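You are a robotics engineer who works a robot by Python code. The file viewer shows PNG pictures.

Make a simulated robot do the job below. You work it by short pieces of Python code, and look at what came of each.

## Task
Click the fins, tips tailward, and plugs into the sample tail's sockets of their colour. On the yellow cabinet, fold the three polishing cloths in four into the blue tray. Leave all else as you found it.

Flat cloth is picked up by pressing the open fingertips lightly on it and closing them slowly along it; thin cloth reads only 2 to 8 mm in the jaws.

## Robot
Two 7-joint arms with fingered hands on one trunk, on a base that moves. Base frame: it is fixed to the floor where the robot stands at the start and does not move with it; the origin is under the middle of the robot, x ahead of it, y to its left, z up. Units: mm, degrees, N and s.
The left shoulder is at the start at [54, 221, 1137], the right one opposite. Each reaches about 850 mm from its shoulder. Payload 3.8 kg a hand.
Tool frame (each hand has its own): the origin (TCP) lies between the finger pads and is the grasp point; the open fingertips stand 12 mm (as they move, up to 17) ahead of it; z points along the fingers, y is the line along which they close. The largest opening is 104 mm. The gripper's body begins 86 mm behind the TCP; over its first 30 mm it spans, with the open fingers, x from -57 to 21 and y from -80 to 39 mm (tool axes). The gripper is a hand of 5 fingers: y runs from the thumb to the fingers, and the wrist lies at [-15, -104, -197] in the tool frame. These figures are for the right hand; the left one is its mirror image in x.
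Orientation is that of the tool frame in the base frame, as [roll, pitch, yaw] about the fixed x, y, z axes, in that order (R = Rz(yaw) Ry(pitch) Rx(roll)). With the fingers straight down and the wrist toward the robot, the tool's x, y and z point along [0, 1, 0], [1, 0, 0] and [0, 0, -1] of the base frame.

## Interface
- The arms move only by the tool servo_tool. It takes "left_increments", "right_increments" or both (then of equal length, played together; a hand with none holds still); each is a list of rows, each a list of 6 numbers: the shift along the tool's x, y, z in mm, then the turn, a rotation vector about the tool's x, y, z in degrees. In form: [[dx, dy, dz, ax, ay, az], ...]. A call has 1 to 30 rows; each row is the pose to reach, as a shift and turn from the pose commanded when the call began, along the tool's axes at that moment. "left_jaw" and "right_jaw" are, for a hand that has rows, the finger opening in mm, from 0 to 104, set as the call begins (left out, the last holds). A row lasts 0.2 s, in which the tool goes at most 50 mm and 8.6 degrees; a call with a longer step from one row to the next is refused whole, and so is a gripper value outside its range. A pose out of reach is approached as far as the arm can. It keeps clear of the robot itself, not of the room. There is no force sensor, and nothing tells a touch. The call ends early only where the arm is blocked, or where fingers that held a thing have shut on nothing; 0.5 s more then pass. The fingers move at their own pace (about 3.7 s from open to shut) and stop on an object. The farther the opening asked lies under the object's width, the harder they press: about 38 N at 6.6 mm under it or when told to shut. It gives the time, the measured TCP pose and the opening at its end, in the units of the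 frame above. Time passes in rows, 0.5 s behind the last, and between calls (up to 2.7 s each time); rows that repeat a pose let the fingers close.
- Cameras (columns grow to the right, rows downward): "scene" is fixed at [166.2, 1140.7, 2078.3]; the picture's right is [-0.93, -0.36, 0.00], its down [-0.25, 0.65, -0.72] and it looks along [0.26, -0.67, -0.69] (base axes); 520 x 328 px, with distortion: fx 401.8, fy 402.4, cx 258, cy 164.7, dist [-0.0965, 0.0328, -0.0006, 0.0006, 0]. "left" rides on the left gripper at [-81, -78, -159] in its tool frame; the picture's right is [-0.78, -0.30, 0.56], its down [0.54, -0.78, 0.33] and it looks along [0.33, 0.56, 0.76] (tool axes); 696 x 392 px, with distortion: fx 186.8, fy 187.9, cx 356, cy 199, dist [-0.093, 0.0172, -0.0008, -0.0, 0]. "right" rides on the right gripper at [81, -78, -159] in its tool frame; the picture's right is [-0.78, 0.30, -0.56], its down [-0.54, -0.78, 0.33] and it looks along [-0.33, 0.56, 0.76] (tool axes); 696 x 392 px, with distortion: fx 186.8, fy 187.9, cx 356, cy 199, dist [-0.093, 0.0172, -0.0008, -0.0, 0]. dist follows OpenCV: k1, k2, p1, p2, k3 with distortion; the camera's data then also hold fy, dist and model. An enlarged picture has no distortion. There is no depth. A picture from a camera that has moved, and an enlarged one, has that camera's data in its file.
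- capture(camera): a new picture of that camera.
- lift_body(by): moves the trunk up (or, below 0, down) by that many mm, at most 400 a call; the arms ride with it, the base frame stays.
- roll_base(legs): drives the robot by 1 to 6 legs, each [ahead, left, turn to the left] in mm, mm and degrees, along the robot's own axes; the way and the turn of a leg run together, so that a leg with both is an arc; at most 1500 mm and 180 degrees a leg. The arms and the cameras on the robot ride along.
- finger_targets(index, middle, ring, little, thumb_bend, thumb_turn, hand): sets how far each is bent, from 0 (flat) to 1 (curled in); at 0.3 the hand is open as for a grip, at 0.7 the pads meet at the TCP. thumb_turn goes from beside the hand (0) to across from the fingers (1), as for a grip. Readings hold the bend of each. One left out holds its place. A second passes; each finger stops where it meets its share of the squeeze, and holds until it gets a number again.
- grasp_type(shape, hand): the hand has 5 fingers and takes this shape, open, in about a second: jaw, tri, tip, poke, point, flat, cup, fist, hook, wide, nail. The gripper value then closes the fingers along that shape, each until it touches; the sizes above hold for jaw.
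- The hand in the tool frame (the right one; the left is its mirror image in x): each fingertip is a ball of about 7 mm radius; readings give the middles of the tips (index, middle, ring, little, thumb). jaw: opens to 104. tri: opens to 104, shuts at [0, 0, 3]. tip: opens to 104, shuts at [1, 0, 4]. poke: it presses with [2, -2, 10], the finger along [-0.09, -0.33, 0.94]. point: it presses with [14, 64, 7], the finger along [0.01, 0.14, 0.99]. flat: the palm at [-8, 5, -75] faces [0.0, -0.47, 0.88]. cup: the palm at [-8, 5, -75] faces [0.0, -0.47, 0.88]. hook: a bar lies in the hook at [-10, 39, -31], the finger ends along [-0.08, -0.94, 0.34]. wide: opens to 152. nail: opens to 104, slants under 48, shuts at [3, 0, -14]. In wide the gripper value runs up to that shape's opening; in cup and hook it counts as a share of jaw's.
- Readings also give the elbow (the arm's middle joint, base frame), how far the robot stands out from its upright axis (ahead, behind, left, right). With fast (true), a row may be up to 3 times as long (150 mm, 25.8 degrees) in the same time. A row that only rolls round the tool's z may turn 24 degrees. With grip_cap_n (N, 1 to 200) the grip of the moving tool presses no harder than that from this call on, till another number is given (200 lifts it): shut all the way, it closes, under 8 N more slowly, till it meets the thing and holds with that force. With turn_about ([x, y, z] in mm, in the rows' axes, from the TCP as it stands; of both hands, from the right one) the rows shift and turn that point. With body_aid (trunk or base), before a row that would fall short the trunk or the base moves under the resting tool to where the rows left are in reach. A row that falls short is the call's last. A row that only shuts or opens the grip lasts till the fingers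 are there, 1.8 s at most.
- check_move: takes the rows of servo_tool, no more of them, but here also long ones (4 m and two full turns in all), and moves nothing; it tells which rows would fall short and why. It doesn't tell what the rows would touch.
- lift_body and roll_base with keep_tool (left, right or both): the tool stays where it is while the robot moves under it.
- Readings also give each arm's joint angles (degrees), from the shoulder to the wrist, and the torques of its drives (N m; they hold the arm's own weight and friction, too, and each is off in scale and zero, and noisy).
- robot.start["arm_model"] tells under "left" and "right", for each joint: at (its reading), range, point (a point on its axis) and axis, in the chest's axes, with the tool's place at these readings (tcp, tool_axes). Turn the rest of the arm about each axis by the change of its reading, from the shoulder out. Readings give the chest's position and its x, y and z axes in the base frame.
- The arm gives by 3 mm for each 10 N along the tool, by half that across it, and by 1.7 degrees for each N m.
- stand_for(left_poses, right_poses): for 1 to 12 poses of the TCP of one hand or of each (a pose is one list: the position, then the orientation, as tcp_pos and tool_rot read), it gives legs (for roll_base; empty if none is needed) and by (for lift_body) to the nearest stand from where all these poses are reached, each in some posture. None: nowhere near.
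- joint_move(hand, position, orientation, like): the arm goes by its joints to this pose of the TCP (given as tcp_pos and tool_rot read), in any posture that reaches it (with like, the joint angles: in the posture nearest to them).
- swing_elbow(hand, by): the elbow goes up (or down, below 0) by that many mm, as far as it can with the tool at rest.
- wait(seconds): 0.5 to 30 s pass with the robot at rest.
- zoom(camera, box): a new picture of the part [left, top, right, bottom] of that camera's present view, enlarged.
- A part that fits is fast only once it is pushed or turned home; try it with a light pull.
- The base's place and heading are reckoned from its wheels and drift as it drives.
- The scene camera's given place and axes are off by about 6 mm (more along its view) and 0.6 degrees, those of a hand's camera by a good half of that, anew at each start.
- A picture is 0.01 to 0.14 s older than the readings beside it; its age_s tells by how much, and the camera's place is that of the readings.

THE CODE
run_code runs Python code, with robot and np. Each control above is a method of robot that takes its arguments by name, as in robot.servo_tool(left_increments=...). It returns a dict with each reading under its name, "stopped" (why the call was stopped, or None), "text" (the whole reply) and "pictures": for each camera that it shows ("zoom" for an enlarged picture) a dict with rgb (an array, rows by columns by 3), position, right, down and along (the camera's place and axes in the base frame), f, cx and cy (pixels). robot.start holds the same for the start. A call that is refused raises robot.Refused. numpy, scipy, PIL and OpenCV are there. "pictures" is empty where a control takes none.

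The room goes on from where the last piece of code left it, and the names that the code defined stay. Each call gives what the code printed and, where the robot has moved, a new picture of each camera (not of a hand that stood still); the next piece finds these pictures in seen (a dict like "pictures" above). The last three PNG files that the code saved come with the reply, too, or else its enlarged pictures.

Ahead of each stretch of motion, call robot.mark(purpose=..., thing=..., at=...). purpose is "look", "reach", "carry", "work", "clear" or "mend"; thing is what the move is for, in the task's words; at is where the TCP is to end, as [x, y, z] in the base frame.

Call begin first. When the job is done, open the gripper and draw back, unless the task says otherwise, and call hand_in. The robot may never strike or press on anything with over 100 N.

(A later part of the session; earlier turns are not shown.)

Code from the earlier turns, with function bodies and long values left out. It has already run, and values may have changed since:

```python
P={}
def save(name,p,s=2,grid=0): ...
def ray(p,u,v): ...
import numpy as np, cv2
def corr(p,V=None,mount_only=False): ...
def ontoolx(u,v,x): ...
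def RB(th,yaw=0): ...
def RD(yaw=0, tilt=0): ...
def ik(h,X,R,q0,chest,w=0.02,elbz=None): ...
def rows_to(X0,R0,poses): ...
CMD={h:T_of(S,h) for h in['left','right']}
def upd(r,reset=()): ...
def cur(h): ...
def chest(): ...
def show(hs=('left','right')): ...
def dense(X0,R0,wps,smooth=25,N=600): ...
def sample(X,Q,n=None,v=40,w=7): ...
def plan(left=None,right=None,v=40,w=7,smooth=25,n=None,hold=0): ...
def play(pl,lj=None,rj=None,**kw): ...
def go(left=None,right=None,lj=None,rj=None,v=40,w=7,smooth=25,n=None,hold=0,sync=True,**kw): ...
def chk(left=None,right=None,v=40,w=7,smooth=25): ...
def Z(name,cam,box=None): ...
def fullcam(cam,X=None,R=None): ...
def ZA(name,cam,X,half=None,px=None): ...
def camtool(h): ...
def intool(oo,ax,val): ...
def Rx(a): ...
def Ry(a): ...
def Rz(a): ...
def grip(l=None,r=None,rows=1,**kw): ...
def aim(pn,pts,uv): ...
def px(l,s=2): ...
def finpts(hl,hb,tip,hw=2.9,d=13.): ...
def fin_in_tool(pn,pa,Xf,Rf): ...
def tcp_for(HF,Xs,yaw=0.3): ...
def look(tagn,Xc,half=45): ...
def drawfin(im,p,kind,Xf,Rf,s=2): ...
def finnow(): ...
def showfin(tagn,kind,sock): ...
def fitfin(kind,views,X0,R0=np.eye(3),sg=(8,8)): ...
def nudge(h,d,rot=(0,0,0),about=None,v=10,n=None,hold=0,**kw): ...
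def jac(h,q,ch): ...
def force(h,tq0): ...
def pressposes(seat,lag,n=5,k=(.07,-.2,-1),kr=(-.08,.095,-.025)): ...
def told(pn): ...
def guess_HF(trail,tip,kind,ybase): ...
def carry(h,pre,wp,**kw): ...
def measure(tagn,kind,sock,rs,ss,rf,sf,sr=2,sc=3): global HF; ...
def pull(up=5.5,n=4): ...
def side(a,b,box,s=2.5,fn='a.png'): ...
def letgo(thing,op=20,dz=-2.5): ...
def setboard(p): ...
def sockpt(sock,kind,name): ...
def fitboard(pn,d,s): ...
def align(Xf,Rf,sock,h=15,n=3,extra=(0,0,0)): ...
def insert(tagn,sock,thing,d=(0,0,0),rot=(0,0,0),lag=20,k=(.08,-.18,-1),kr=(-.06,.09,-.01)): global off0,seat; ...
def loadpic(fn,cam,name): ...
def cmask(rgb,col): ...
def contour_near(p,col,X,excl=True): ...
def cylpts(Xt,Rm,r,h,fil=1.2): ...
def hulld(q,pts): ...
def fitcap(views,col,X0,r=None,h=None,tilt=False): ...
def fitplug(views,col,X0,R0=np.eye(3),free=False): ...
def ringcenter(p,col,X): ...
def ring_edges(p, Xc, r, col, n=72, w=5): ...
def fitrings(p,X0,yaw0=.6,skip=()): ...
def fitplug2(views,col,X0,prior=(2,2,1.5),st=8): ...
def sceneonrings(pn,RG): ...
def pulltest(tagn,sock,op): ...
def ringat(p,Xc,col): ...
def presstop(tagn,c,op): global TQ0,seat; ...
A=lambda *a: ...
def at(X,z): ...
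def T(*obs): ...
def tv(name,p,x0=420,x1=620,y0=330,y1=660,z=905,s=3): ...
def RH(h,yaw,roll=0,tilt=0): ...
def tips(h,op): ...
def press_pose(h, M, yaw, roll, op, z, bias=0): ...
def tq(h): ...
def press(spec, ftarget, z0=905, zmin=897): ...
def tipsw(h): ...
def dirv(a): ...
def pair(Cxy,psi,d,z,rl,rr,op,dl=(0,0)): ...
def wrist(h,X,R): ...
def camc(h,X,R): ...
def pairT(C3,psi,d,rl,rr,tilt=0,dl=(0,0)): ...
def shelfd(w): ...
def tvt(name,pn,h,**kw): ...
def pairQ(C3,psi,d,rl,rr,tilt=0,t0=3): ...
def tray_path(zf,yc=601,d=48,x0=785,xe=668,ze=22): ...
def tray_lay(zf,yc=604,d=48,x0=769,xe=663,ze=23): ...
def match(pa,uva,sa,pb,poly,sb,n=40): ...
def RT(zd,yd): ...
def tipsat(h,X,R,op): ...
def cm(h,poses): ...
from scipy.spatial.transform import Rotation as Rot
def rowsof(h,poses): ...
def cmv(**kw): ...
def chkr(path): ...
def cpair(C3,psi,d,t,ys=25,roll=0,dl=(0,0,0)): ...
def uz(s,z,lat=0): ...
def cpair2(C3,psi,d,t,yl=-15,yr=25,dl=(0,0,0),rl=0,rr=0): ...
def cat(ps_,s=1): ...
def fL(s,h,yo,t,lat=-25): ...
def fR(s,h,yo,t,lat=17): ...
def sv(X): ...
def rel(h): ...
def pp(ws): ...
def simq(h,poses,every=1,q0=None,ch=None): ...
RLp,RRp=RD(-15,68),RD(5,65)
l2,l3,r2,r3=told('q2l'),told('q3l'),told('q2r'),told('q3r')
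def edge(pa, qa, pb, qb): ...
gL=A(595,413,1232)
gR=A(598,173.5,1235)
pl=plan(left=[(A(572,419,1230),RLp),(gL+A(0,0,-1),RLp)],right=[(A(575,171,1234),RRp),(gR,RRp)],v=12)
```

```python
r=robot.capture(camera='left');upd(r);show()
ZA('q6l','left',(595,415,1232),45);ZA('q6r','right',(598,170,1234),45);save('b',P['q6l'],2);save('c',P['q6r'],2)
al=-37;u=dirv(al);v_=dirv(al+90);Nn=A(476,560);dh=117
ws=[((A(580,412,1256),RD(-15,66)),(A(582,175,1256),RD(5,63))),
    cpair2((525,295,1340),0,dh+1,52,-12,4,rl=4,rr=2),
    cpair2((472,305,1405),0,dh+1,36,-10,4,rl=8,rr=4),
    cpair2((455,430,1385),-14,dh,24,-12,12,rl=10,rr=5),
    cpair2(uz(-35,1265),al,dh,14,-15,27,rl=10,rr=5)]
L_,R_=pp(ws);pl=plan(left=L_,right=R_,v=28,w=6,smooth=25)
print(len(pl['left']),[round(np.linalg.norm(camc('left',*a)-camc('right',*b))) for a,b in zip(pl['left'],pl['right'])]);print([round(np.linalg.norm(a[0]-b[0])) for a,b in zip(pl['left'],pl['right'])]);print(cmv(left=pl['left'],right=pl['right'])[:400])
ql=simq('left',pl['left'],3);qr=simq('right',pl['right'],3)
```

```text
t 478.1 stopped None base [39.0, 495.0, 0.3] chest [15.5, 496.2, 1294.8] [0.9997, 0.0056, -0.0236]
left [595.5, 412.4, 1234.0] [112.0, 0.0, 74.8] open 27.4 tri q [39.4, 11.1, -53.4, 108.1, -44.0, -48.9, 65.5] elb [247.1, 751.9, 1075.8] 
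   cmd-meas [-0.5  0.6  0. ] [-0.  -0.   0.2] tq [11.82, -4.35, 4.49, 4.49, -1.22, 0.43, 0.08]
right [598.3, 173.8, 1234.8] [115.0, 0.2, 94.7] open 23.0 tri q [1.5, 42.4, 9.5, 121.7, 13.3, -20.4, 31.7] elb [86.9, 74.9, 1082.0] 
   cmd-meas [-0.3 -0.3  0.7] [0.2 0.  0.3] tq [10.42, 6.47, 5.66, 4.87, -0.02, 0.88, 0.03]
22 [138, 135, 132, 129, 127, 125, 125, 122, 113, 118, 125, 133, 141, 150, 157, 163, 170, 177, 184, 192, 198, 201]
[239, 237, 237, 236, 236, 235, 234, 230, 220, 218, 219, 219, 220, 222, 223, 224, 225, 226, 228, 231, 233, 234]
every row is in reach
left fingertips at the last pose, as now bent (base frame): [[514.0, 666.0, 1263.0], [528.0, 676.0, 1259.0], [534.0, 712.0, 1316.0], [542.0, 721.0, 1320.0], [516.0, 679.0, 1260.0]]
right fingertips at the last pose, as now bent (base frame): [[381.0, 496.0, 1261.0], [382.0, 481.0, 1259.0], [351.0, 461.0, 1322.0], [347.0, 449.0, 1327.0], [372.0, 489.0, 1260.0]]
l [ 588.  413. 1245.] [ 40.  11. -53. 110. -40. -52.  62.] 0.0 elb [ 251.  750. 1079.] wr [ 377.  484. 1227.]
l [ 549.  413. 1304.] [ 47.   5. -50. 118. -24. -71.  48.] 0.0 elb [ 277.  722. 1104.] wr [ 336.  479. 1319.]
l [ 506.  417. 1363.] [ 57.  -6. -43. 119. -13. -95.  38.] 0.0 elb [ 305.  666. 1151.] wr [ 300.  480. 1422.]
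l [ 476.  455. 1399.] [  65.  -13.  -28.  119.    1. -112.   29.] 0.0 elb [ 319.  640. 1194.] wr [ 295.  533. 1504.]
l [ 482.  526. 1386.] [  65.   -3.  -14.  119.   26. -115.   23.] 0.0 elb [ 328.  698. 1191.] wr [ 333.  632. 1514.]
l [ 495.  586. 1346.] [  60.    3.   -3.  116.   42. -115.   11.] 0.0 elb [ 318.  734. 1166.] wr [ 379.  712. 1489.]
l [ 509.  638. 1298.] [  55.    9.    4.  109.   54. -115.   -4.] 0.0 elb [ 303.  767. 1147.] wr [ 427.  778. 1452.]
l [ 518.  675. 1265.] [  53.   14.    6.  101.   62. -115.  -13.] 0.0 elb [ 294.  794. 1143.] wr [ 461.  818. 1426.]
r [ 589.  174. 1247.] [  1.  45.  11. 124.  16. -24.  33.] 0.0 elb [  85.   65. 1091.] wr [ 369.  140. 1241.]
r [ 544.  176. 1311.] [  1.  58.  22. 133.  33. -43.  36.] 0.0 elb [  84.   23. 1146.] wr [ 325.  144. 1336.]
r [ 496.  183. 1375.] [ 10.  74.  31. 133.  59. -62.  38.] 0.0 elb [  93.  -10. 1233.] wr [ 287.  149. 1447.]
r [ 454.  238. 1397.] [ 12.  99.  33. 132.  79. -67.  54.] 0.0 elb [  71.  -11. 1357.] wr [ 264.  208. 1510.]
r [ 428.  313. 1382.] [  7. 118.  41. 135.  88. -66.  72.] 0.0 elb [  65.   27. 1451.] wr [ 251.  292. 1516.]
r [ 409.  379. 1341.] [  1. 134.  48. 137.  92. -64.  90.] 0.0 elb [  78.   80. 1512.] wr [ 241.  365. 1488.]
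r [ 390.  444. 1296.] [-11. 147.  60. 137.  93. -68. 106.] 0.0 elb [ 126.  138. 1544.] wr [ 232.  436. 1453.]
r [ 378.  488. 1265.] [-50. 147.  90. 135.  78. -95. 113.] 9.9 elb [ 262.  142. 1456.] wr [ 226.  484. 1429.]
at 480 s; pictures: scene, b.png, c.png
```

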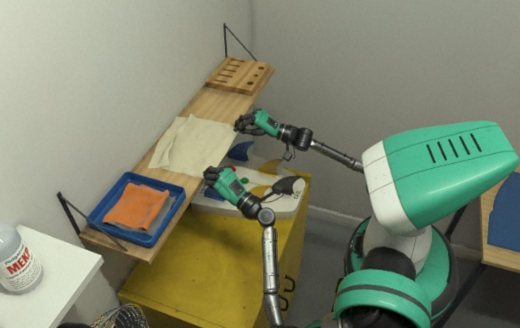

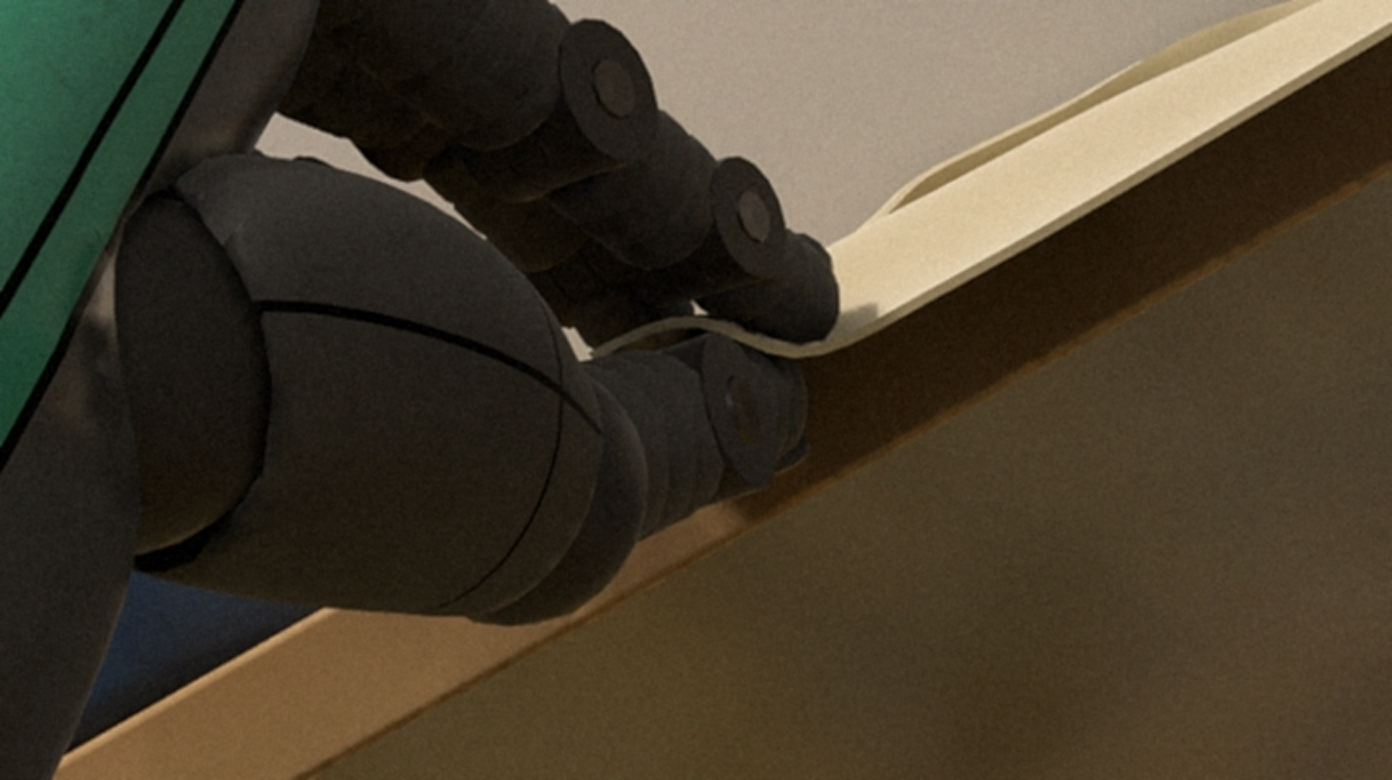

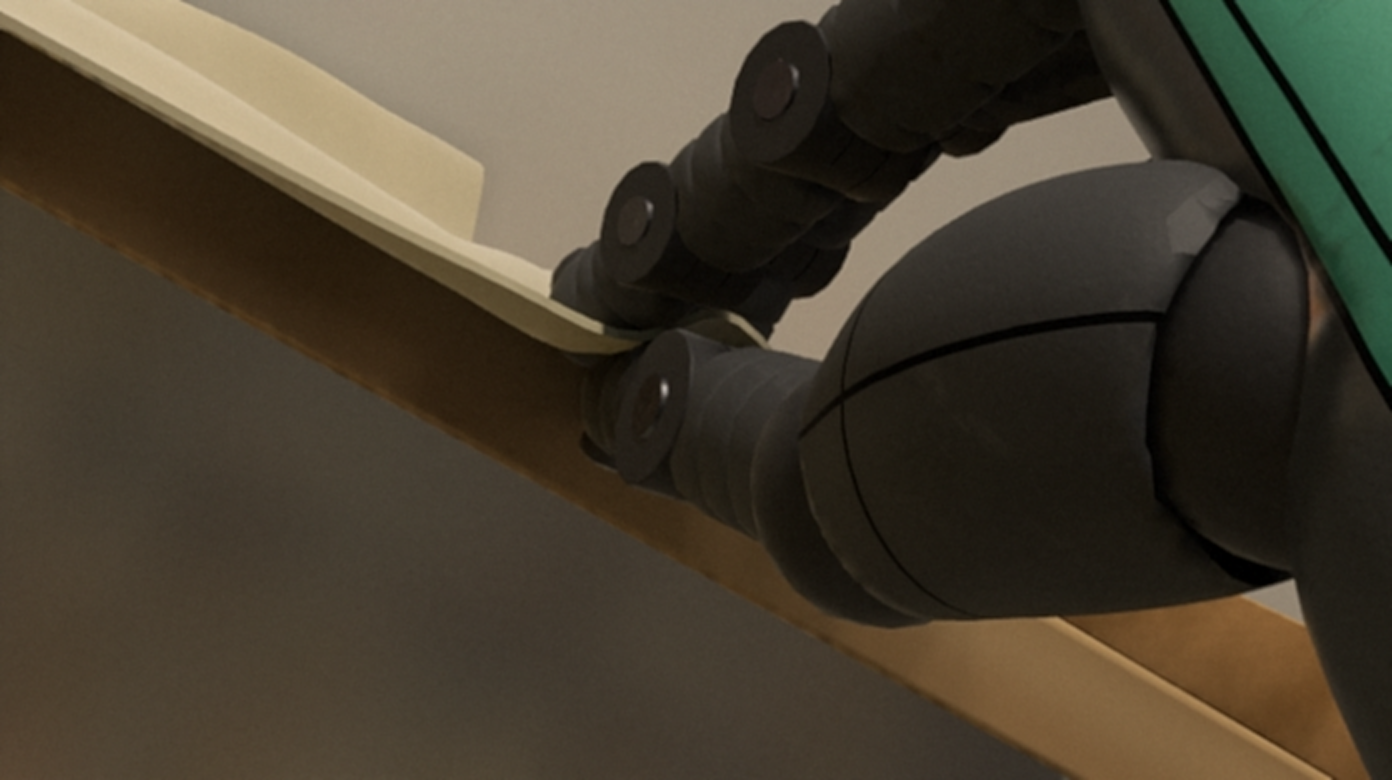

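```python
from scipy.interpolate import PchipInterpolator
def planp(fn,prm,v=28,w=6,ease=True):
    prm=np.array(prm,float)
    Ps=[fn(*p) for p in prm]
    seg=lambda a,b:max(max(np.linalg.norm(a[i][0]-b[i][0])/v,np.degrees(Rot.from_matrix(a[i][1]@b[i][1].T).magnitude())/w) for i in(0,1))
    t=np.r_[0,np.cumsum([max(seg(a,b),1e-3) for a,b in zip(Ps,Ps[1:])])]
    f=PchipInterpolator(t,prm);tt=np.linspace(0,t[-1],400);D=[fn(*f(x)) for x in tt]
    s=np.r_[0,np.cumsum([seg(a,b) for a,b in zip(D,D[1:])])]
    n=int(np.ceil(s[-1]))+(2 if ease else 0);wt=np.ones(n)
    if ease and n>4: wt[0]=.35;wt[1]=.75;wt[-1]=.35;wt[-2]=.75
    ss=np.cumsum(wt)/wt.sum()*s[-1];out=[fn(*f(np.interp(x,s,tt))) for x in ss]
    return {'left':[o[0] for o in out],'right':[o[1] for o in out]}
def fc(x,y,z,psi,d,t,yl,yr,rl,rr): return cpair2((x,y,z),psi,d,t,yl,yr,rl=rl,rr=rr)
prm=[(596.5,293.3,1235,0.7,119.7,66.5,-15.5,4.3,0,0),(580,294,1262,0,119,64,-14,4,1,0),(545,297,1350,0,118.5,55,-11,4,4,2),(525,310,1425,0,118,47,-8,4,6,3),(515,380,1425,-3,118,42,-8,4,8,4),(505,460,1385,-10,117.5,34,-9,8,10,5)]
pl=planp(fc,prm,v=26)
print(len(pl['left']),[round(np.linalg.norm(a[0]-b[0])) for a,b in zip(pl['left'],pl['right'])]);print(cmv(left=pl['left'],right=pl['right'])[:40])
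ql=simq('left',pl['left'],3);qr=simq('right',pl['right'],3)
prm2=[prm[-1],(478,530,1325,-24,117,24,-12,17,10,5),(*uz(-35,1250),al,dh,14,-15,27,10,5)]
pl2=planp(fc,prm2,v=26);ql=simq('left',pl2['left'],3,ql);qr=simq('right',pl2['right'],3,qr)
```

```text
17 [239, 238, 238, 237, 237, 237, 237, 236, 236, 236, 236, 236, 236, 236, 235, 235, 235]
every row is in reach
left fingertips at
l [ 591.  413. 1242.] [ 41.  11. -53. 110. -39. -52.  62.] 0.0 elb [ 252.  749. 1080.] wr [ 380.  484. 1227.]
l [ 562.  414. 1302.] [ 47.   5. -50. 116. -26. -68.  50.] 0.0 elb [ 276.  723. 1102.] wr [ 348.  477. 1310.]
l [ 539.  417. 1373.] [ 57.  -4. -44. 115. -17. -85.  41.] 0.0 elb [ 306.  678. 1149.] wr [ 326.  473. 1407.]
l [ 522.  445. 1425.] [ 67. -10. -34. 113.  -9. -99.  34.] 0.0 elb [ 323.  653. 1197.] wr [ 315.  498. 1488.]
l [ 521.  516. 1422.] [  64.   -5.  -21.  119.    3. -103.   25.] 0.0 elb [ 325.  681. 1186.] wr [ 325.  586. 1502.]
l [ 525.  570. 1390.] [  59.   -2.   -9.  122.   17. -105.   17.] 0.0 elb [ 316.  703. 1163.] wr [ 347.  662. 1489.]
l [ 525.  576. 1385.] [  58.   -2.   -8.  122.   19. -106.   16.] 0.0 elb [ 315.  706. 1160.] wr [ 350.  671. 1486.]
r [ 593.  174. 1242.] [  1.  42.  11. 123.  13. -21.  32.] 0.0 elb [  85.   77. 1080.] wr [ 372.  141. 1228.]
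r [ 562.  176. 1302.] [  3.  53.  17. 131.  25. -37.  35.] 0.0 elb [  91.   38. 1124.] wr [ 341.  146. 1311.]
r [ 539.  180. 1373.] [ 15.  68.  18. 131.  43. -52.  40.] 0.0 elb [ 109.    2. 1202.] wr [ 321.  149. 1408.]
r [ 520.  209. 1425.] [ 17. 101.  19. 127.  63. -47.  57.] 0.0 elb [  68.  -10. 1363.] wr [ 309.  177. 1489.]
r [ 504.  281. 1422.] [  7. 120.  30. 130.  67. -50.  77.] 0.0 elb [  66.   29. 1454.] wr [ 297.  260. 1504.]
r [ 487.  338. 1390.] [  2. 131.  37. 132.  72. -54.  89.] 0.0 elb [  78.   66. 1499.] wr [ 288.  320. 1491.]
r [ 485.  344. 1385.] [  2. 132.  37. 132.  72. -54.  90.] 0.0 elb [  80.   71. 1504.] wr [ 287.  327. 1488.]
l [ 526.  581. 1381.] [  58.   -1.   -6.  121.   21. -106.   14.] 0.0 elb [ 314.  708. 1159.] wr [ 354.  680. 1485.]
l [ 526.  619. 1346.] [  56.    1.    4.  117.   35. -110.    3.] 0.0 elb [ 309.  726. 1150.] wr [ 387.  744. 1469.]
l [ 524.  651. 1302.] [  54.    4.   10.  109.   47. -115.   -8.] 0.0 elb [ 304.  743. 1143.] wr [ 425.  792. 1445.]
l [ 519.  672. 1256.] [  51.   12.    7.  103.   59. -115.  -14.] 0.0 elb [ 290.  784. 1133.] wr [ 458.  817. 1415.]
l [ 518.  675. 1250.] [  51.   13.    7.  102.   61. -115.  -15.] 0.0 elb [ 288.  789. 1132.] wr [ 461.  818. 1411.]
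r [ 480.  351. 1381.] [  1. 134.  38. 133.  73. -55.  91.] 0.0 elb [  81.   76. 1508.] wr [ 285.  335. 1487.]
r [ 448.  399. 1346.] [ -2. 144.  46. 134.  82. -59. 100.] 0.0 elb [  90.  119. 1540.] wr [ 264.  390. 1472.]
r [ 413.  446. 1302.] [-17. 147.  62. 135.  85. -72. 109.] 0.0 elb [ 150.  138. 1536.] wr [ 244.  442. 1448.]
r [ 382.  483. 1256.] [-53. 147.  90. 136.  75. -96. 113.] 7.7 elb [ 269.  142. 1447.] wr [ 228.  480. 1418.]
r [ 378.  488. 1250.] [-54. 147.  90. 137.  75. -96. 114.] 10.6 elb [ 271.  142. 1444.] wr [ 226.  484. 1414.]
at 480 s; pictures: scene
```

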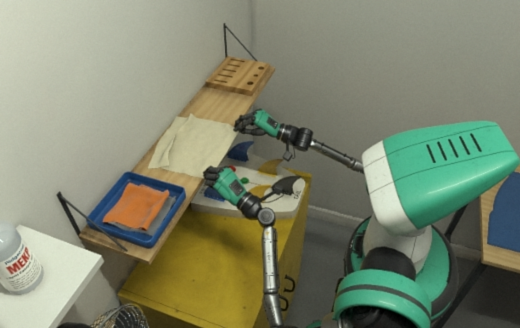

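```python
chU=(A(8.7,496.2,1380),np.array([[1,-.0056,0],[.0056,1,0],[0,0,1.]]))
prm=[(596.5,293.3,1320,0.7,119.7,66.5,-15.5,4.3,0,0),(565,297,1360,0,119,60,-13,3,2,0),(535,315,1415,0,118,52,-10,2,5,2),(530,385,1425,-3,118,46,-8,3,8,4),(525,470,1400,-10,117.5,38,-9,8,10,5),(505,530,1365,-20,117,30,-11,15,10,5)]
pl=planp(fc,prm,v=26)
ql=simq('left',pl['left'],3,ch=chU);qr=simq('right',pl['right'],3,ch=chU)
print('---')
prm2=[(505,530,1280,-20,117,30,-11,15,10,5),(*uz(-35,1230),al,dh,14,-15,27,10,5),(*uz(-38,1178),al,dh,12,-15,30,10,5)]
pl2=planp(fc,prm2,v=26);ql=simq('left',pl2['left'],3,ql);qr=simq('right',pl2['right'],3,qr)
```

```text
l [ 590.  413. 1326.] [ 40.  11. -53. 109. -39. -52.  62.] 0.0 elb [ 248.  749. 1168.] wr [ 378.  483. 1313.]
l [ 553.  419. 1380.] [ 45.   6. -50. 117. -24. -71.  49.] 0.0 elb [ 269.  726. 1188.] wr [ 340.  481. 1397.]
l [ 534.  461. 1422.] [ 50.   3. -40. 122. -12. -86.  41.] 0.0 elb [ 286.  715. 1209.] wr [ 324.  518. 1470.]
l [ 538.  531. 1421.] [ 47.   9. -26. 127.   6. -87.  33.] 0.0 elb [ 278.  753. 1202.] wr [ 339.  604. 1489.]
l [ 546.  593. 1397.] [ 43.  16. -12. 125.  28. -85.  22.] 0.0 elb [ 260.  791. 1192.] wr [ 368.  692. 1487.]
l [ 545.  636. 1369.] [ 41.  19.  -2. 119.  48. -87.   8.] 0.0 elb [ 249.  815. 1191.] wr [ 397.  760. 1480.]
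l [ 545.  640. 1365.] [ 41.  20.  -1. 118.  50. -88.   6.] 0.0 elb [ 249.  817. 1192.] wr [ 402.  767. 1479.]
r [ 592.  174. 1326.] [  1.  42.   9. 122.  13. -21.  32.] 0.0 elb [  83.   76. 1167.] wr [ 372.  141. 1313.]
r [ 553.  182. 1380.] [  3.  52.  15. 132.  23. -42.  35.] 0.0 elb [  89.   41. 1207.] wr [ 332.  157. 1398.]
r [ 530.  225. 1422.] [ 24.  60.   4. 136.  31. -64.  44.] 0.0 elb [ 137.   23. 1259.] wr [ 314.  202. 1472.]
r [ 519.  296. 1421.] [ 46.  49. -18. 138.  25. -85.  49.] 0.0 elb [ 212.   61. 1263.] wr [ 307.  279. 1491.]
r [ 501.  363. 1397.] [  55.   38.  -32.  138.   18. -100.   53.] 0.0 elb [ 263.  110. 1264.] wr [ 299.  348. 1489.]
r [ 470.  414. 1369.] [  60.   28.  -42.  138.   14. -114.   59.] 0.0 elb [ 293.  158. 1265.] wr [ 278.  405. 1483.]
r [ 465.  420. 1365.] [  62.   28.  -44.  138.   16. -115.   62.] 0.0 elb [ 296.  157. 1274.] wr [ 275.  411. 1482.]
---
l [ 544.  642. 1280.] [ 42.  20.  -1. 118.  52. -90.   6.] 0.0 elb [ 256.  820. 1107.] wr [ 405.  773. 1397.]
l [ 531.  661. 1270.] [ 47.  23.   1. 109.  65. -98.  -4.] 0.0 elb [ 268.  831. 1128.] wr [ 436.  806. 1410.]
l [ 518.  675. 1226.] [  46.   24.   -0.  104.   71. -104.  -13.] 0.0 elb [ 262.  840. 1127.] wr [ 462.  818. 1387.]
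l [ 516.  676. 1178.] [  39.   25.   -0.  105.   69. -102.  -16.] 0.0 elb [ 240.  841. 1103.] wr [ 463.  816. 1344.]
r [ 459.  424. 1280.] [  74.   34.  -52.  138.   26. -115.   73.] 0.0 elb [ 307.  134. 1236.] wr [ 271.  417. 1400.]
r [ 414.  458. 1270.] [ 102.   33.  -73.  136.   54. -115.  101.] 0.0 elb [ 313.  143. 1351.] wr [ 242.  459. 1413.]
r [ 377.  488. 1226.] [ 104.   27.  -78.  137.   62. -113.  112.] 0.0 elb [ 322.  170. 1361.] wr [ 227.  483. 1391.]
r [ 375.  489. 1178.] [ 100.   29.  -84.  140.   56. -109.  113.] 0.0 elb [ 324.  162. 1337.] wr [ 230.  477. 1347.]
at 480 s; pictures: none, as the robot has not moved
```

```python
robot.mark(purpose='carry',thing='cream polishing cloth',at=[465,420,1280])
upd(robot.lift_body(by=85),['left','right']);show()
Xl,Xr=CMD['left'][0],CMD['right'][0];Cc=(Xl+Xr)/2;dv=Xl-Xr
p0=(Cc[0],Cc[1],Cc[2],np.degrees(np.arctan2(dv[1],dv[0]))-90,np.linalg.norm(dv)/2,66.5,-15.7,4.2,0,0);print(np.round(p0,1))
prm=[p0,(560,297,1362,0,119,60,-13,3,2,0),(528,312,1418,0,118.5,52,-10,2,5,2),(526,385,1428,-3,118,46,-8,3,8,4),(523,470,1402,-10,117.5,38,-9,8,10,5),(505,530,1365,-20,117,30,-10,15,10,5)]
pl=planp(fc,prm,v=24)
t_=cmv(left=pl['left'],right=pl['right']);print(len(pl['left']),t_[:100])
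if t_.startswith('every'):
    play(pl);show()
    ZA('r1S','scene',(505,530,1240),200);save('a',P['r1S'],2)
```

```text
t 482.1 stopped None base [38.9, 495.0, 0.3] chest [8.2, 496.1, 1380.3] [1.0, 0.0056, -0.0001]
left [595.4, 412.8, 1317.0] [112.0, -0.4, 74.9] open 0.0 tri q [19.0, -9.4, -34.6, 106.6, -43.7, -30.0, 37.2] elb [162.9, 654.1, 1117.9] 
   cmd-meas [0. 0. 0.] [0. 0. 0.] tq [10.47, -8.48, 0.63, 6.49, -0.58, 0.6, -0.02]
right [597.7, 173.9, 1318.7] [114.9, 0.1, 95.3] open 0.0 tri q [2.2, 38.9, 9.5, 120.0, 20.4, -20.4, 21.7] elb [89.0, 89.3, 1156.9] 
   cmd-meas [0. 0. 0.] [0. 0. 0.] tq [11.38, 6.8, 5.73, 4.98, 0.02, 0.82, 0.04]
[ 596.6  293.4 1317.8    0.6  119.5   66.5  -15.7    4.2    0.     0. ]
18 every row is in reach
left fingertips at the last pose, as now bent (base frame): [[545.0, 632.0, 13
t 486.8 stopped None base [39.0, 495.0, 0.3] chest [8.6, 496.1, 1379.5] [1.0, 0.0056, -0.0005]
left [545.5, 640.6, 1365.6] [150.0, 10.6, 59.9] open 0.0 tri q [41.6, 29.4, -6.4, 118.3, 54.9, -81.3, 13.0] elb [238.9, 859.2, 1208.2] 
   cmd-meas [-0.5 -0.7 -0.6] [ 0.5 -0.3  0.1] tq [12.56, 3.47, 3.84, 2.25, -0.22, 0.84, 0.02]
right [466.4, 420.4, 1366.6] [149.8, -4.9, 84.8] open 0.0 tri q [63.0, 28.2, -44.7, 137.2, 15.8, -115.2, 62.2] elb [297.9, 157.0, 1276.9] 
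   cmd-meas [-1.4 -0.3 -1.6] [0.1 0.2 0.2] tq [14.51, 0.05, 5.48, 0.94, -0.52, 0.63, 0.06]
at 488 s; pictures: scene, right, left, a.png
```

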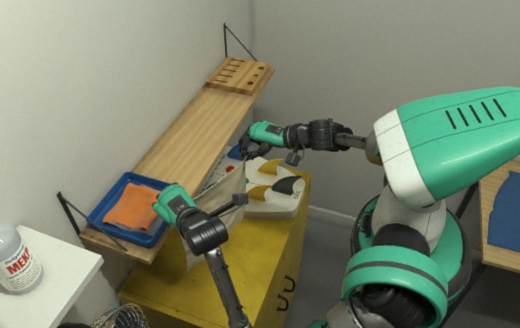

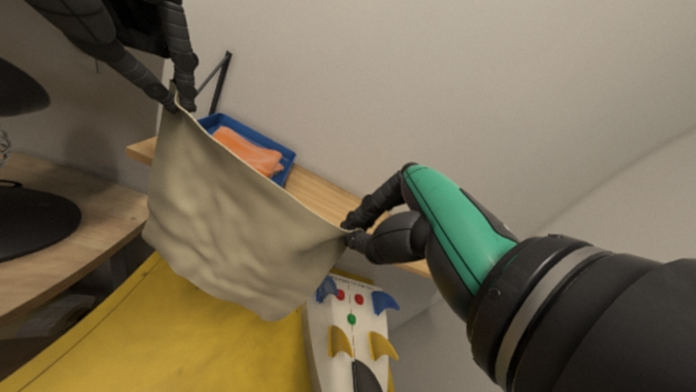

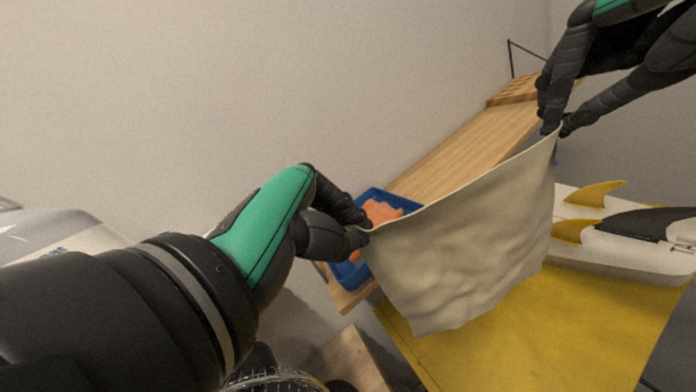

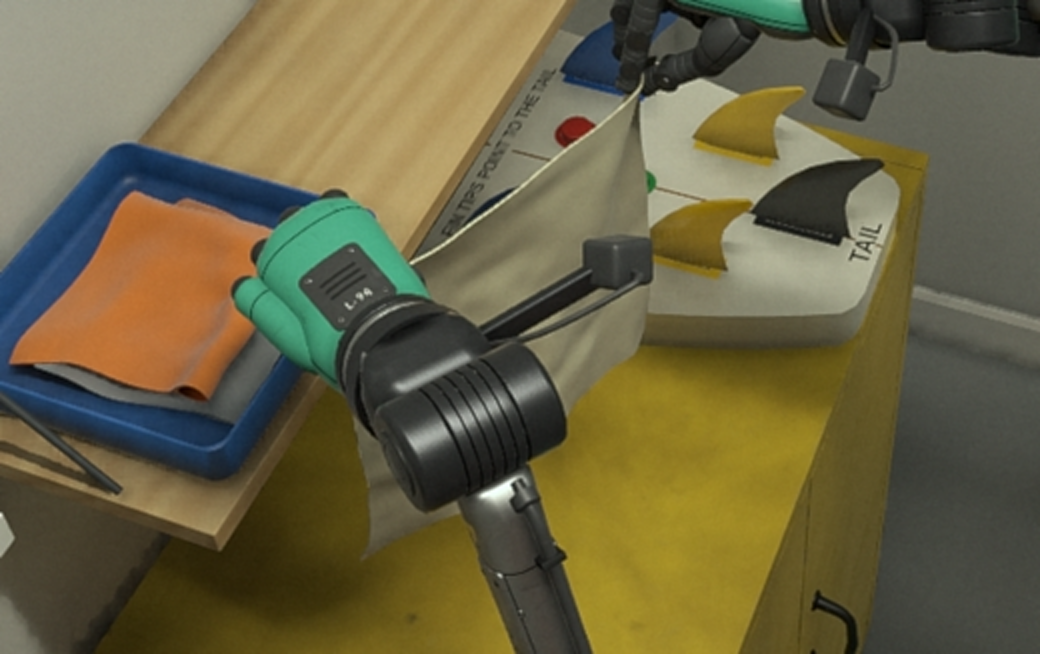

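```python
upd(robot.lift_body(by=-85),['left','right']);show()
Z('r2l','left');Z('r2r','right');ZA('r2s','scene',(505,530,1130),200);save('a',P['r2s'],2);save('b',P['r2l'],2);save('c',P['r2r'],2)
Xl,Xr=CMD['left'][0],CMD['right'][0];Cc=(Xl+Xr)/2;dv=Xl-Xr
p0=(Cc[0],Cc[1],Cc[2],np.degrees(np.arctan2(dv[1],dv[0]))-90,np.linalg.norm(dv)/2,30,-10,15,10,5);print(np.round(p0,1))
al=-38;u=dirv(al);v_=dirv(al+90);Nn=A(484,562)
prm=[p0,(*uz(-22,1225,-8),-34,dh,18,-10,26,10,5),(*uz(-24,1172),al,dh,14,-10,30,10,5),(*uz(12,1120),al,dh,17,-10,30,10,5),(*uz(100,1045),al,dh,26,-10,28,10,5),(*uz(172,1003),al,dh,28,-10,26,10,5)]
pl=planp(fc,prm,v=20)
print(len(pl['left']),cmv(left=pl['left'],right=pl['right'])[:300])
ql=simq('left',pl['left'],3);qr=simq('right',pl['right'],3)
print([round(shelfd(wrist('left',*a))) for a in pl['left']],[round(shelfd(a[0]+a[1]@A(20,39,-86))) for a in pl['left']])
```

```text
t 490.9 stopped None base [39.1, 495.0, 0.3] chest [15.6, 496.5, 1294.5] [0.9997, 0.0056, -0.0236]
left [545.5, 640.4, 1281.2] [149.9, 10.5, 60.1] open 0.0 tri q [44.0, 38.3, -10.9, 119.9, 59.5, -75.3, 18.2] elb [232.1, 894.9, 1142.9] 
   cmd-meas [0. 0. 0.] [0. 0. 0.] tq [11.47, 4.4, 4.87, 2.2, -0.36, 0.94, 0.01]
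right [466.5, 420.8, 1282.7] [149.9, -5.0, 84.8] open 0.0 tri q [68.2, 30.9, -47.4, 138.1, 20.1, -115.3, 66.6] elb [306.1, 145.0, 1209.0] 
   cmd-meas [0. 0. 0.] [0. 0. 0.] tq [14.6, 0.83, 5.51, 0.83, -0.71, 0.61, 0.09]
[ 506.   530.6 1282.   -19.8  116.7   30.   -10.    15.    10.     5. ]
24 every row is in reach
left fingertips at the last pose, as now bent (base frame): [[688.0, 540.0, 1001.0], [700.0, 554.0, 997.0], [694.0, 597.0, 1052.0], [701.0, 607.0, 1054.0], [689.0, 551.0, 997.0]]
right fingertips at the last pose, as now bent (base frame): [[552.0, 372.0, 1000.0], [551.0, 357.0
l [ 543.  642. 1280.] [ 44.  39. -11. 119.  61. -76.  17.] 0.0 elb [ 232.  897. 1144.] wr [ 401.  769. 1397.]
l [ 529.  657. 1260.] [ 44.  40.  -9. 115.  72. -80.   7.] 0.0 elb [ 228.  904. 1147.] wr [ 416.  795. 1395.]
l [ 529.  667. 1216.] [ 43.  40. -11. 109.  78. -84.  -4.] 0.0 elb [ 226.  903. 1145.] wr [ 448.  808. 1369.]
l [ 540.  667. 1161.] [ 40.  39. -13. 104.  78. -82. -12.] 0.0 elb [ 219.  898. 1131.] wr [ 473.  807. 1321.]
l [ 568.  645. 1116.] [ 37.  35. -16. 100.  74. -74. -17.] 0.0 elb [ 218.  879. 1111.] wr [ 494.  790. 1268.]
l [ 601.  619. 1077.] [ 35.  29. -18.  93.  72. -65. -23.] 0.0 elb [ 221.  853. 1094.] wr [ 516.  772. 1215.]
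l [ 638.  590. 1042.] [ 37.  23. -20.  82.  71. -58. -31.] 0.0 elb [ 234.  822. 1087.] wr [ 545.  749. 1169.]
l [ 677.  560. 1013.] [ 42.  15. -22.  67.  72. -53. -40.] 0.0 elb [ 260.  784. 1095.] wr [ 581.  721. 1134.]
l [ 692.  548. 1003.] [ 45.  12. -22.  60.  73. -51. -44.] 0.0 elb [ 272.  769. 1104.] wr [ 595.  710. 1124.]
r [ 461.  424. 1280.] [  72.   33.  -50.  138.   24. -115.   71.] 0.0 elb [ 307.  138. 1226.] wr [ 272.  415. 1400.]
r [ 420.  450. 1260.] [  94.   35.  -69.  139.   45. -115.   94.] 0.0 elb [ 313.  133. 1314.] wr [ 244.  444. 1398.]
r [ 395.  475. 1216.] [  96.   30.  -76.  139.   51. -115.  105.] 0.0 elb [ 323.  156. 1322.] wr [ 235.  469. 1372.]
r [ 396.  483. 1161.] [  91.   30.  -83.  139.   45. -111.  108.] 0.0 elb [ 325.  157. 1296.] wr [ 244.  475. 1324.]
r [ 424.  460. 1116.] [  88.   36.  -92.  139.   32. -104.  107.] 0.0 elb [ 310.  128. 1279.] wr [ 264.  454. 1271.]
r [ 457.  434. 1077.] [  86.   41. -101.  136.   19.  -97.  109.] 0.0 elb [ 296.  108. 1265.] wr [ 284.  434. 1218.]
r [ 494.  406. 1042.] [  83.   44. -107.  131.    8.  -91.  110.] 0.0 elb [ 284.   94. 1254.] wr [ 312.  412. 1172.]
r [ 533.  375. 1013.] [  82.   46. -109.  123.    3.  -83.  112.] 0.0 elb [ 275.   85. 1247.] wr [ 347.  387. 1137.]
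r [ 548.  364. 1003.] [  81.   47. -110.  120.    3.  -80.  113.] 0.0 elb [ 273.   83. 1245.] wr [ 362.  377. 1126.]
[262, 260, 256, 249, 240, 226, 209, 191, 174, 160, 145, 130, 117, 105, 96, 89, 81, 77, 74, 75, 78, 83, 87, 90] [146, 143, 137, 129, 117, 103, 84, 65, 47, 32, 20, 11, 8, 22, 35, 47, 59, 70, 81, 92, 102, 111, 118, 121]
at 492 s; pictures: scene, right, left, a.png, b.png, c.png
```

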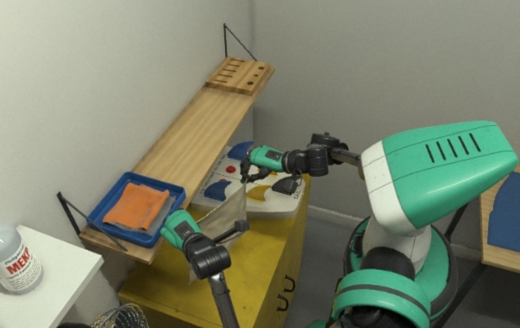

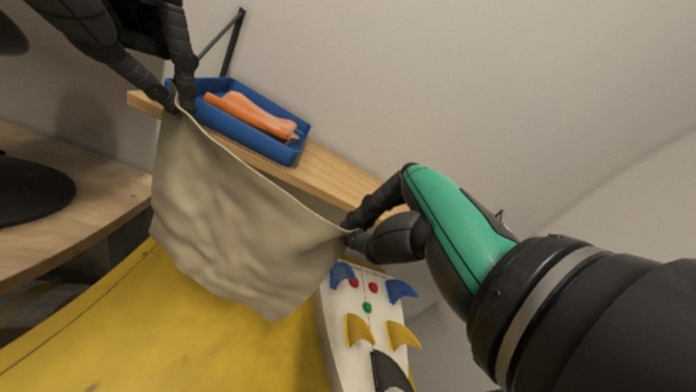

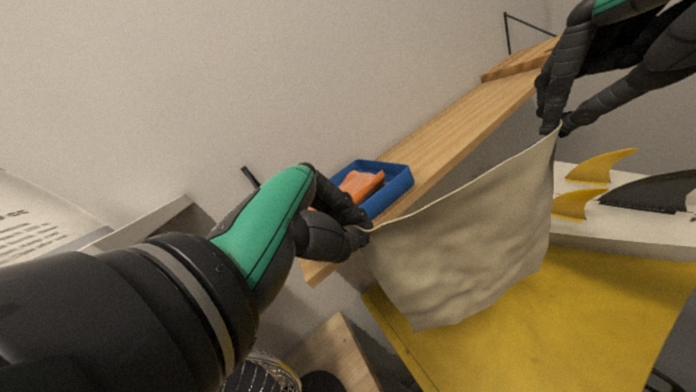

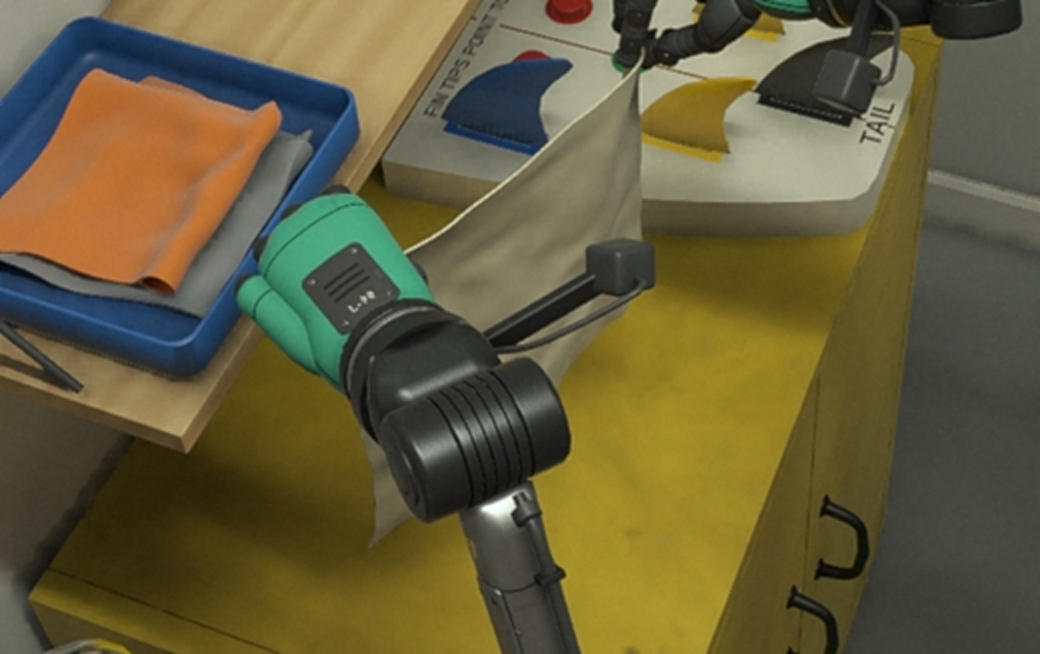

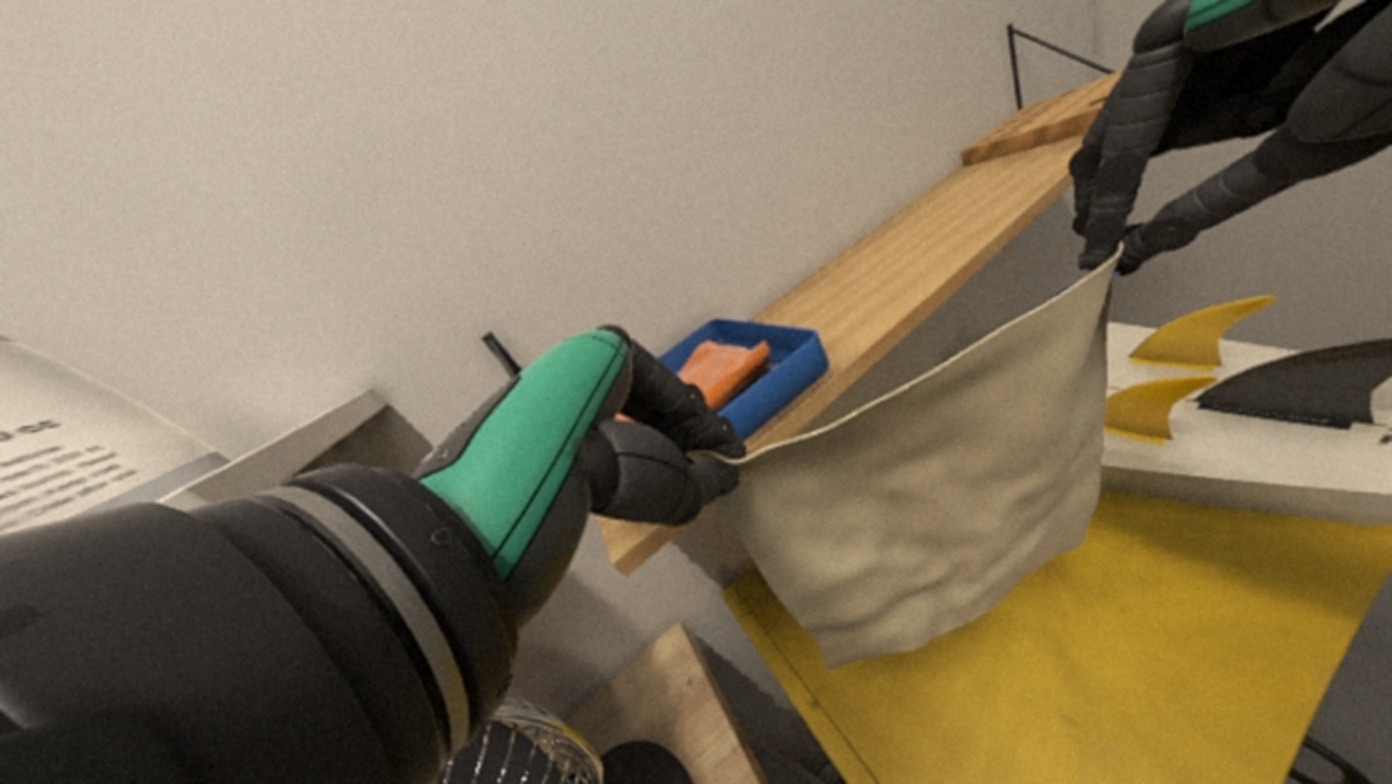

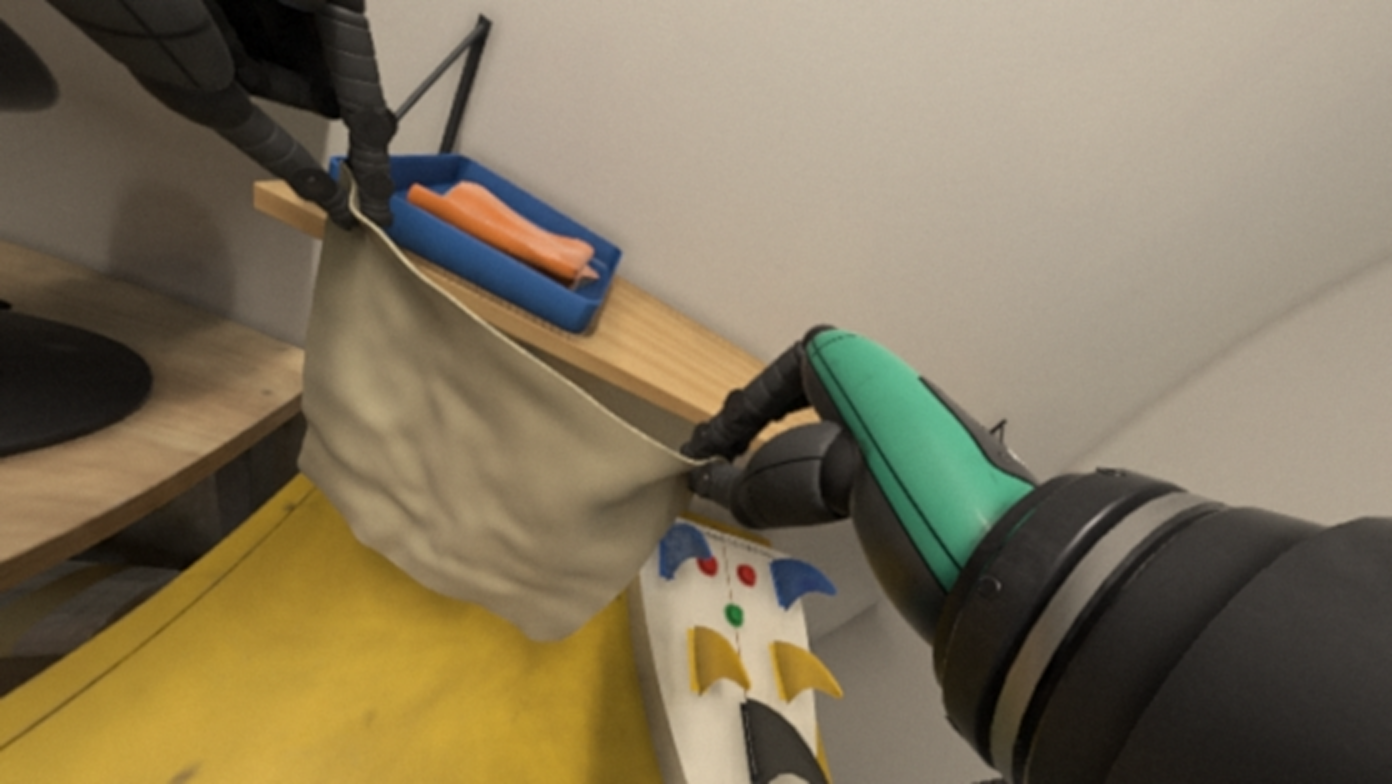

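```python
def fc2(x,y,z,psi,d,tl,tr,yl,yr,rl,rr):
    return cpair2((x,y,z),psi,d,tl,yl,yr,rl=rl,rr=rr)[0],cpair2((x,y,z),psi,d,tr,yl,yr,rl=rl,rr=rr)[1]
HULL=[((x,y,z),6) for x in(-20,20,54) for y,z in((15,0),(38,-35),(42,-60),(38,-86),(15,-116))]+[((15,-35,-140),36),((15,-70,-170),42),((15,-104,-197),50)]
def clr(h,X,R):
    s=1 if h=='left' else -1
    return round(min(shelfd(X+R@A(s*p[0],p[1],p[2]))-r for p,r in HULL))
pl_,pr_,ps_=told('r2l'),told('r2r'),corr('r2s')
print('hem L',T((pl_,(827,668),2),(pr_,(300,468),2),(ps_,(370,548),2)))
al=-36;u=dirv(al);v_=dirv(al+90);Nn=A(470,556)
p0=(Cc[0],Cc[1],Cc[2],-19.8,116.7,30,30,-10,15,10,5)
prm=[p0,(*uz(-14,1228,-8),-32,dh,28,20,-10,26,10,5),(*uz(-24,1170),al,dh,28,15,-10,30,10,5),(*uz(10,1118),al,dh,30,17,-10,30,10,5),(*uz(98,1045),al,dh,30,24,-10,28,10,5),(*uz(172,1003),al,dh,30,26,-10,26,10,5)]
pl=planp(fc2,prm,v=20)
print(len(pl['left']),cmv(left=pl['left'],right=pl['right'])[:300])
qr=simq('right',pl['right'],3)
print([clr('left',*a) for a in pl['left']])
```

```text
hem L (array([ 561.2,  660.8, 1034.9]), [3.3, 2.6, 0.8])
24 every row is in reach
left fingertips at the last pose, as now bent (base frame): [[675.0, 541.0, 1002.0], [686.0, 556.0, 997.0], [677.0, 599.0, 1051.0], [684.0, 610.0, 1053.0], [676.0, 552.0, 997.0]]
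right fingertips at the last pose, as now bent (base frame): [[545.0, 368.0, 1000.0], [544.0, 353.0
r [ 460.  423. 1280.] [  71.   33.  -50.  139.   24. -115.   70.] 0.0 elb [ 306.  138. 1223.] wr [ 272.  414. 1399.]
r [ 416.  442. 1259.] [  90.   37.  -66.  142.   43. -115.   92.] 0.0 elb [ 308.  124. 1302.] wr [ 238.  433. 1393.]
r [ 388.  464. 1215.] [  93.   33.  -74.  143.   48. -115.  103.] 0.0 elb [ 318.  142. 1309.] wr [ 225.  453. 1367.]
r [ 384.  474. 1159.] [  88.   32.  -82.  143.   42. -112.  106.] 0.0 elb [ 320.  147. 1284.] wr [ 230.  461. 1321.]
r [ 412.  453. 1114.] [  85.   39.  -91.  143.   30. -104.  105.] 0.0 elb [ 301.  116. 1267.] wr [ 252.  441. 1269.]
r [ 447.  428. 1075.] [ 83.  44. -99. 139.  17. -96. 105.] 0.0 elb [ 283.   93. 1254.] wr [ 277.  421. 1220.]
r [ 485.  401. 1042.] [  80.   48. -103.  133.    8.  -88.  106.] 0.0 elb [ 269.   79. 1245.] wr [ 307.  399. 1177.]
r [ 525.  371. 1012.] [  79.   50. -105.  125.    4.  -80.  108.] 0.0 elb [ 260.   71. 1240.] wr [ 344.  375. 1143.]
r [ 540.  360. 1003.] [  78.   50. -106.  122.    3.  -77.  108.] 0.0 elb [ 259.   70. 1238.] wr [ 359.  365. 1133.]
[46, 44, 42, 40, 38, 37, 33, 25, 24, 25, 19, 17, 14, 23, 25, 35, 38, 38, 41, 45, 48, 49, 50, 51]
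at 492 s; pictures: scene
```

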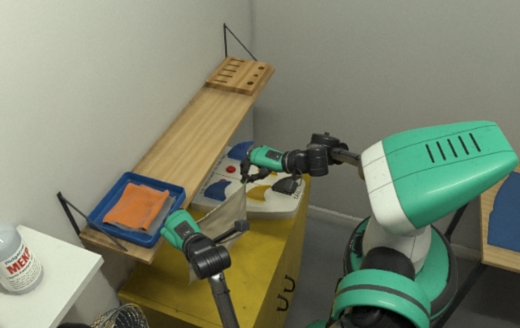

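```python
prm=[p0,(*uz(-14,1228,-8),-32,dh,32,20,-10,26,10,5),(*uz(-24,1166),al,dh,35,15,-10,30,10,5),(*uz(8,1114),al,dh,37,17,-10,30,10,5),(*uz(96,1043),al,dh,33,24,-10,28,10,5),(*uz(174,1000),al,dh,28,26,-10,26,10,5)]
pl=planp(fc2,prm,v=20)
t_=cmv(left=pl['left'],right=pl['right']);cl=[clr('left',*a) for a in pl['left']];print(len(pl['left']),t_[:40],cl)
if t_.startswith('every') and min(cl)>=18:
    robot.mark(purpose='work',thing='cream polishing cloth',at=[float(x) for x in pl['right'][-1][0]])
    play(pl);show()
    Z('r3l','left');Z('r3r','right');ZA('r3s','scene',(520,520,920),190);save('a',P['r3s'],2)
    tv('b.png',told('r3l'),340,720,320,720,905,2.7);tv('c.png',told('r3r'),340,720,320,720,905,2.7)
```

```text
24 every row is in reach
left fingertips at [46, 44, 42, 40, 38, 37, 35, 28, 27, 30, 27, 27, 25, 32, 38, 44, 51, 49, 50, 52, 52, 49, 47, 46]
t 496.8 stopped None base [39.0, 495.0, 0.3] chest [15.5, 496.3, 1294.2] [0.9997, 0.0056, -0.0237]
left [679.8, 548.6, 999.5] [152.0, 9.8, 43.7] open 0.0 tri q [40.6, 12.9, -21.6, 66.3, 69.2, -50.1, -39.8] elb [256.8, 773.1, 1088.9] 
   cmd-meas [-0.3 -0.2  0.5] [-0.1  0.1  0.3] tq [14.99, 1.7, 3.46, 6.57, 0.69, 0.68, 0.12]
right [541.7, 358.4, 998.3] [154.2, -5.1, 80.1] open 0.0 tri q [86.0, 48.7, -114.7, 121.5, 4.7, -75.8, 113.7] elb [268.8, 75.0, 1261.0] 
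   cmd-meas [0.3 0.7 1.7] [-0.1 -0.2 -0.1] tq [15.13, 0.49, 7.4, 1.42, -0.58, -0.08, -0.03]
at 497 s; pictures: scene, right, left, a.png, b.png, c.png
```

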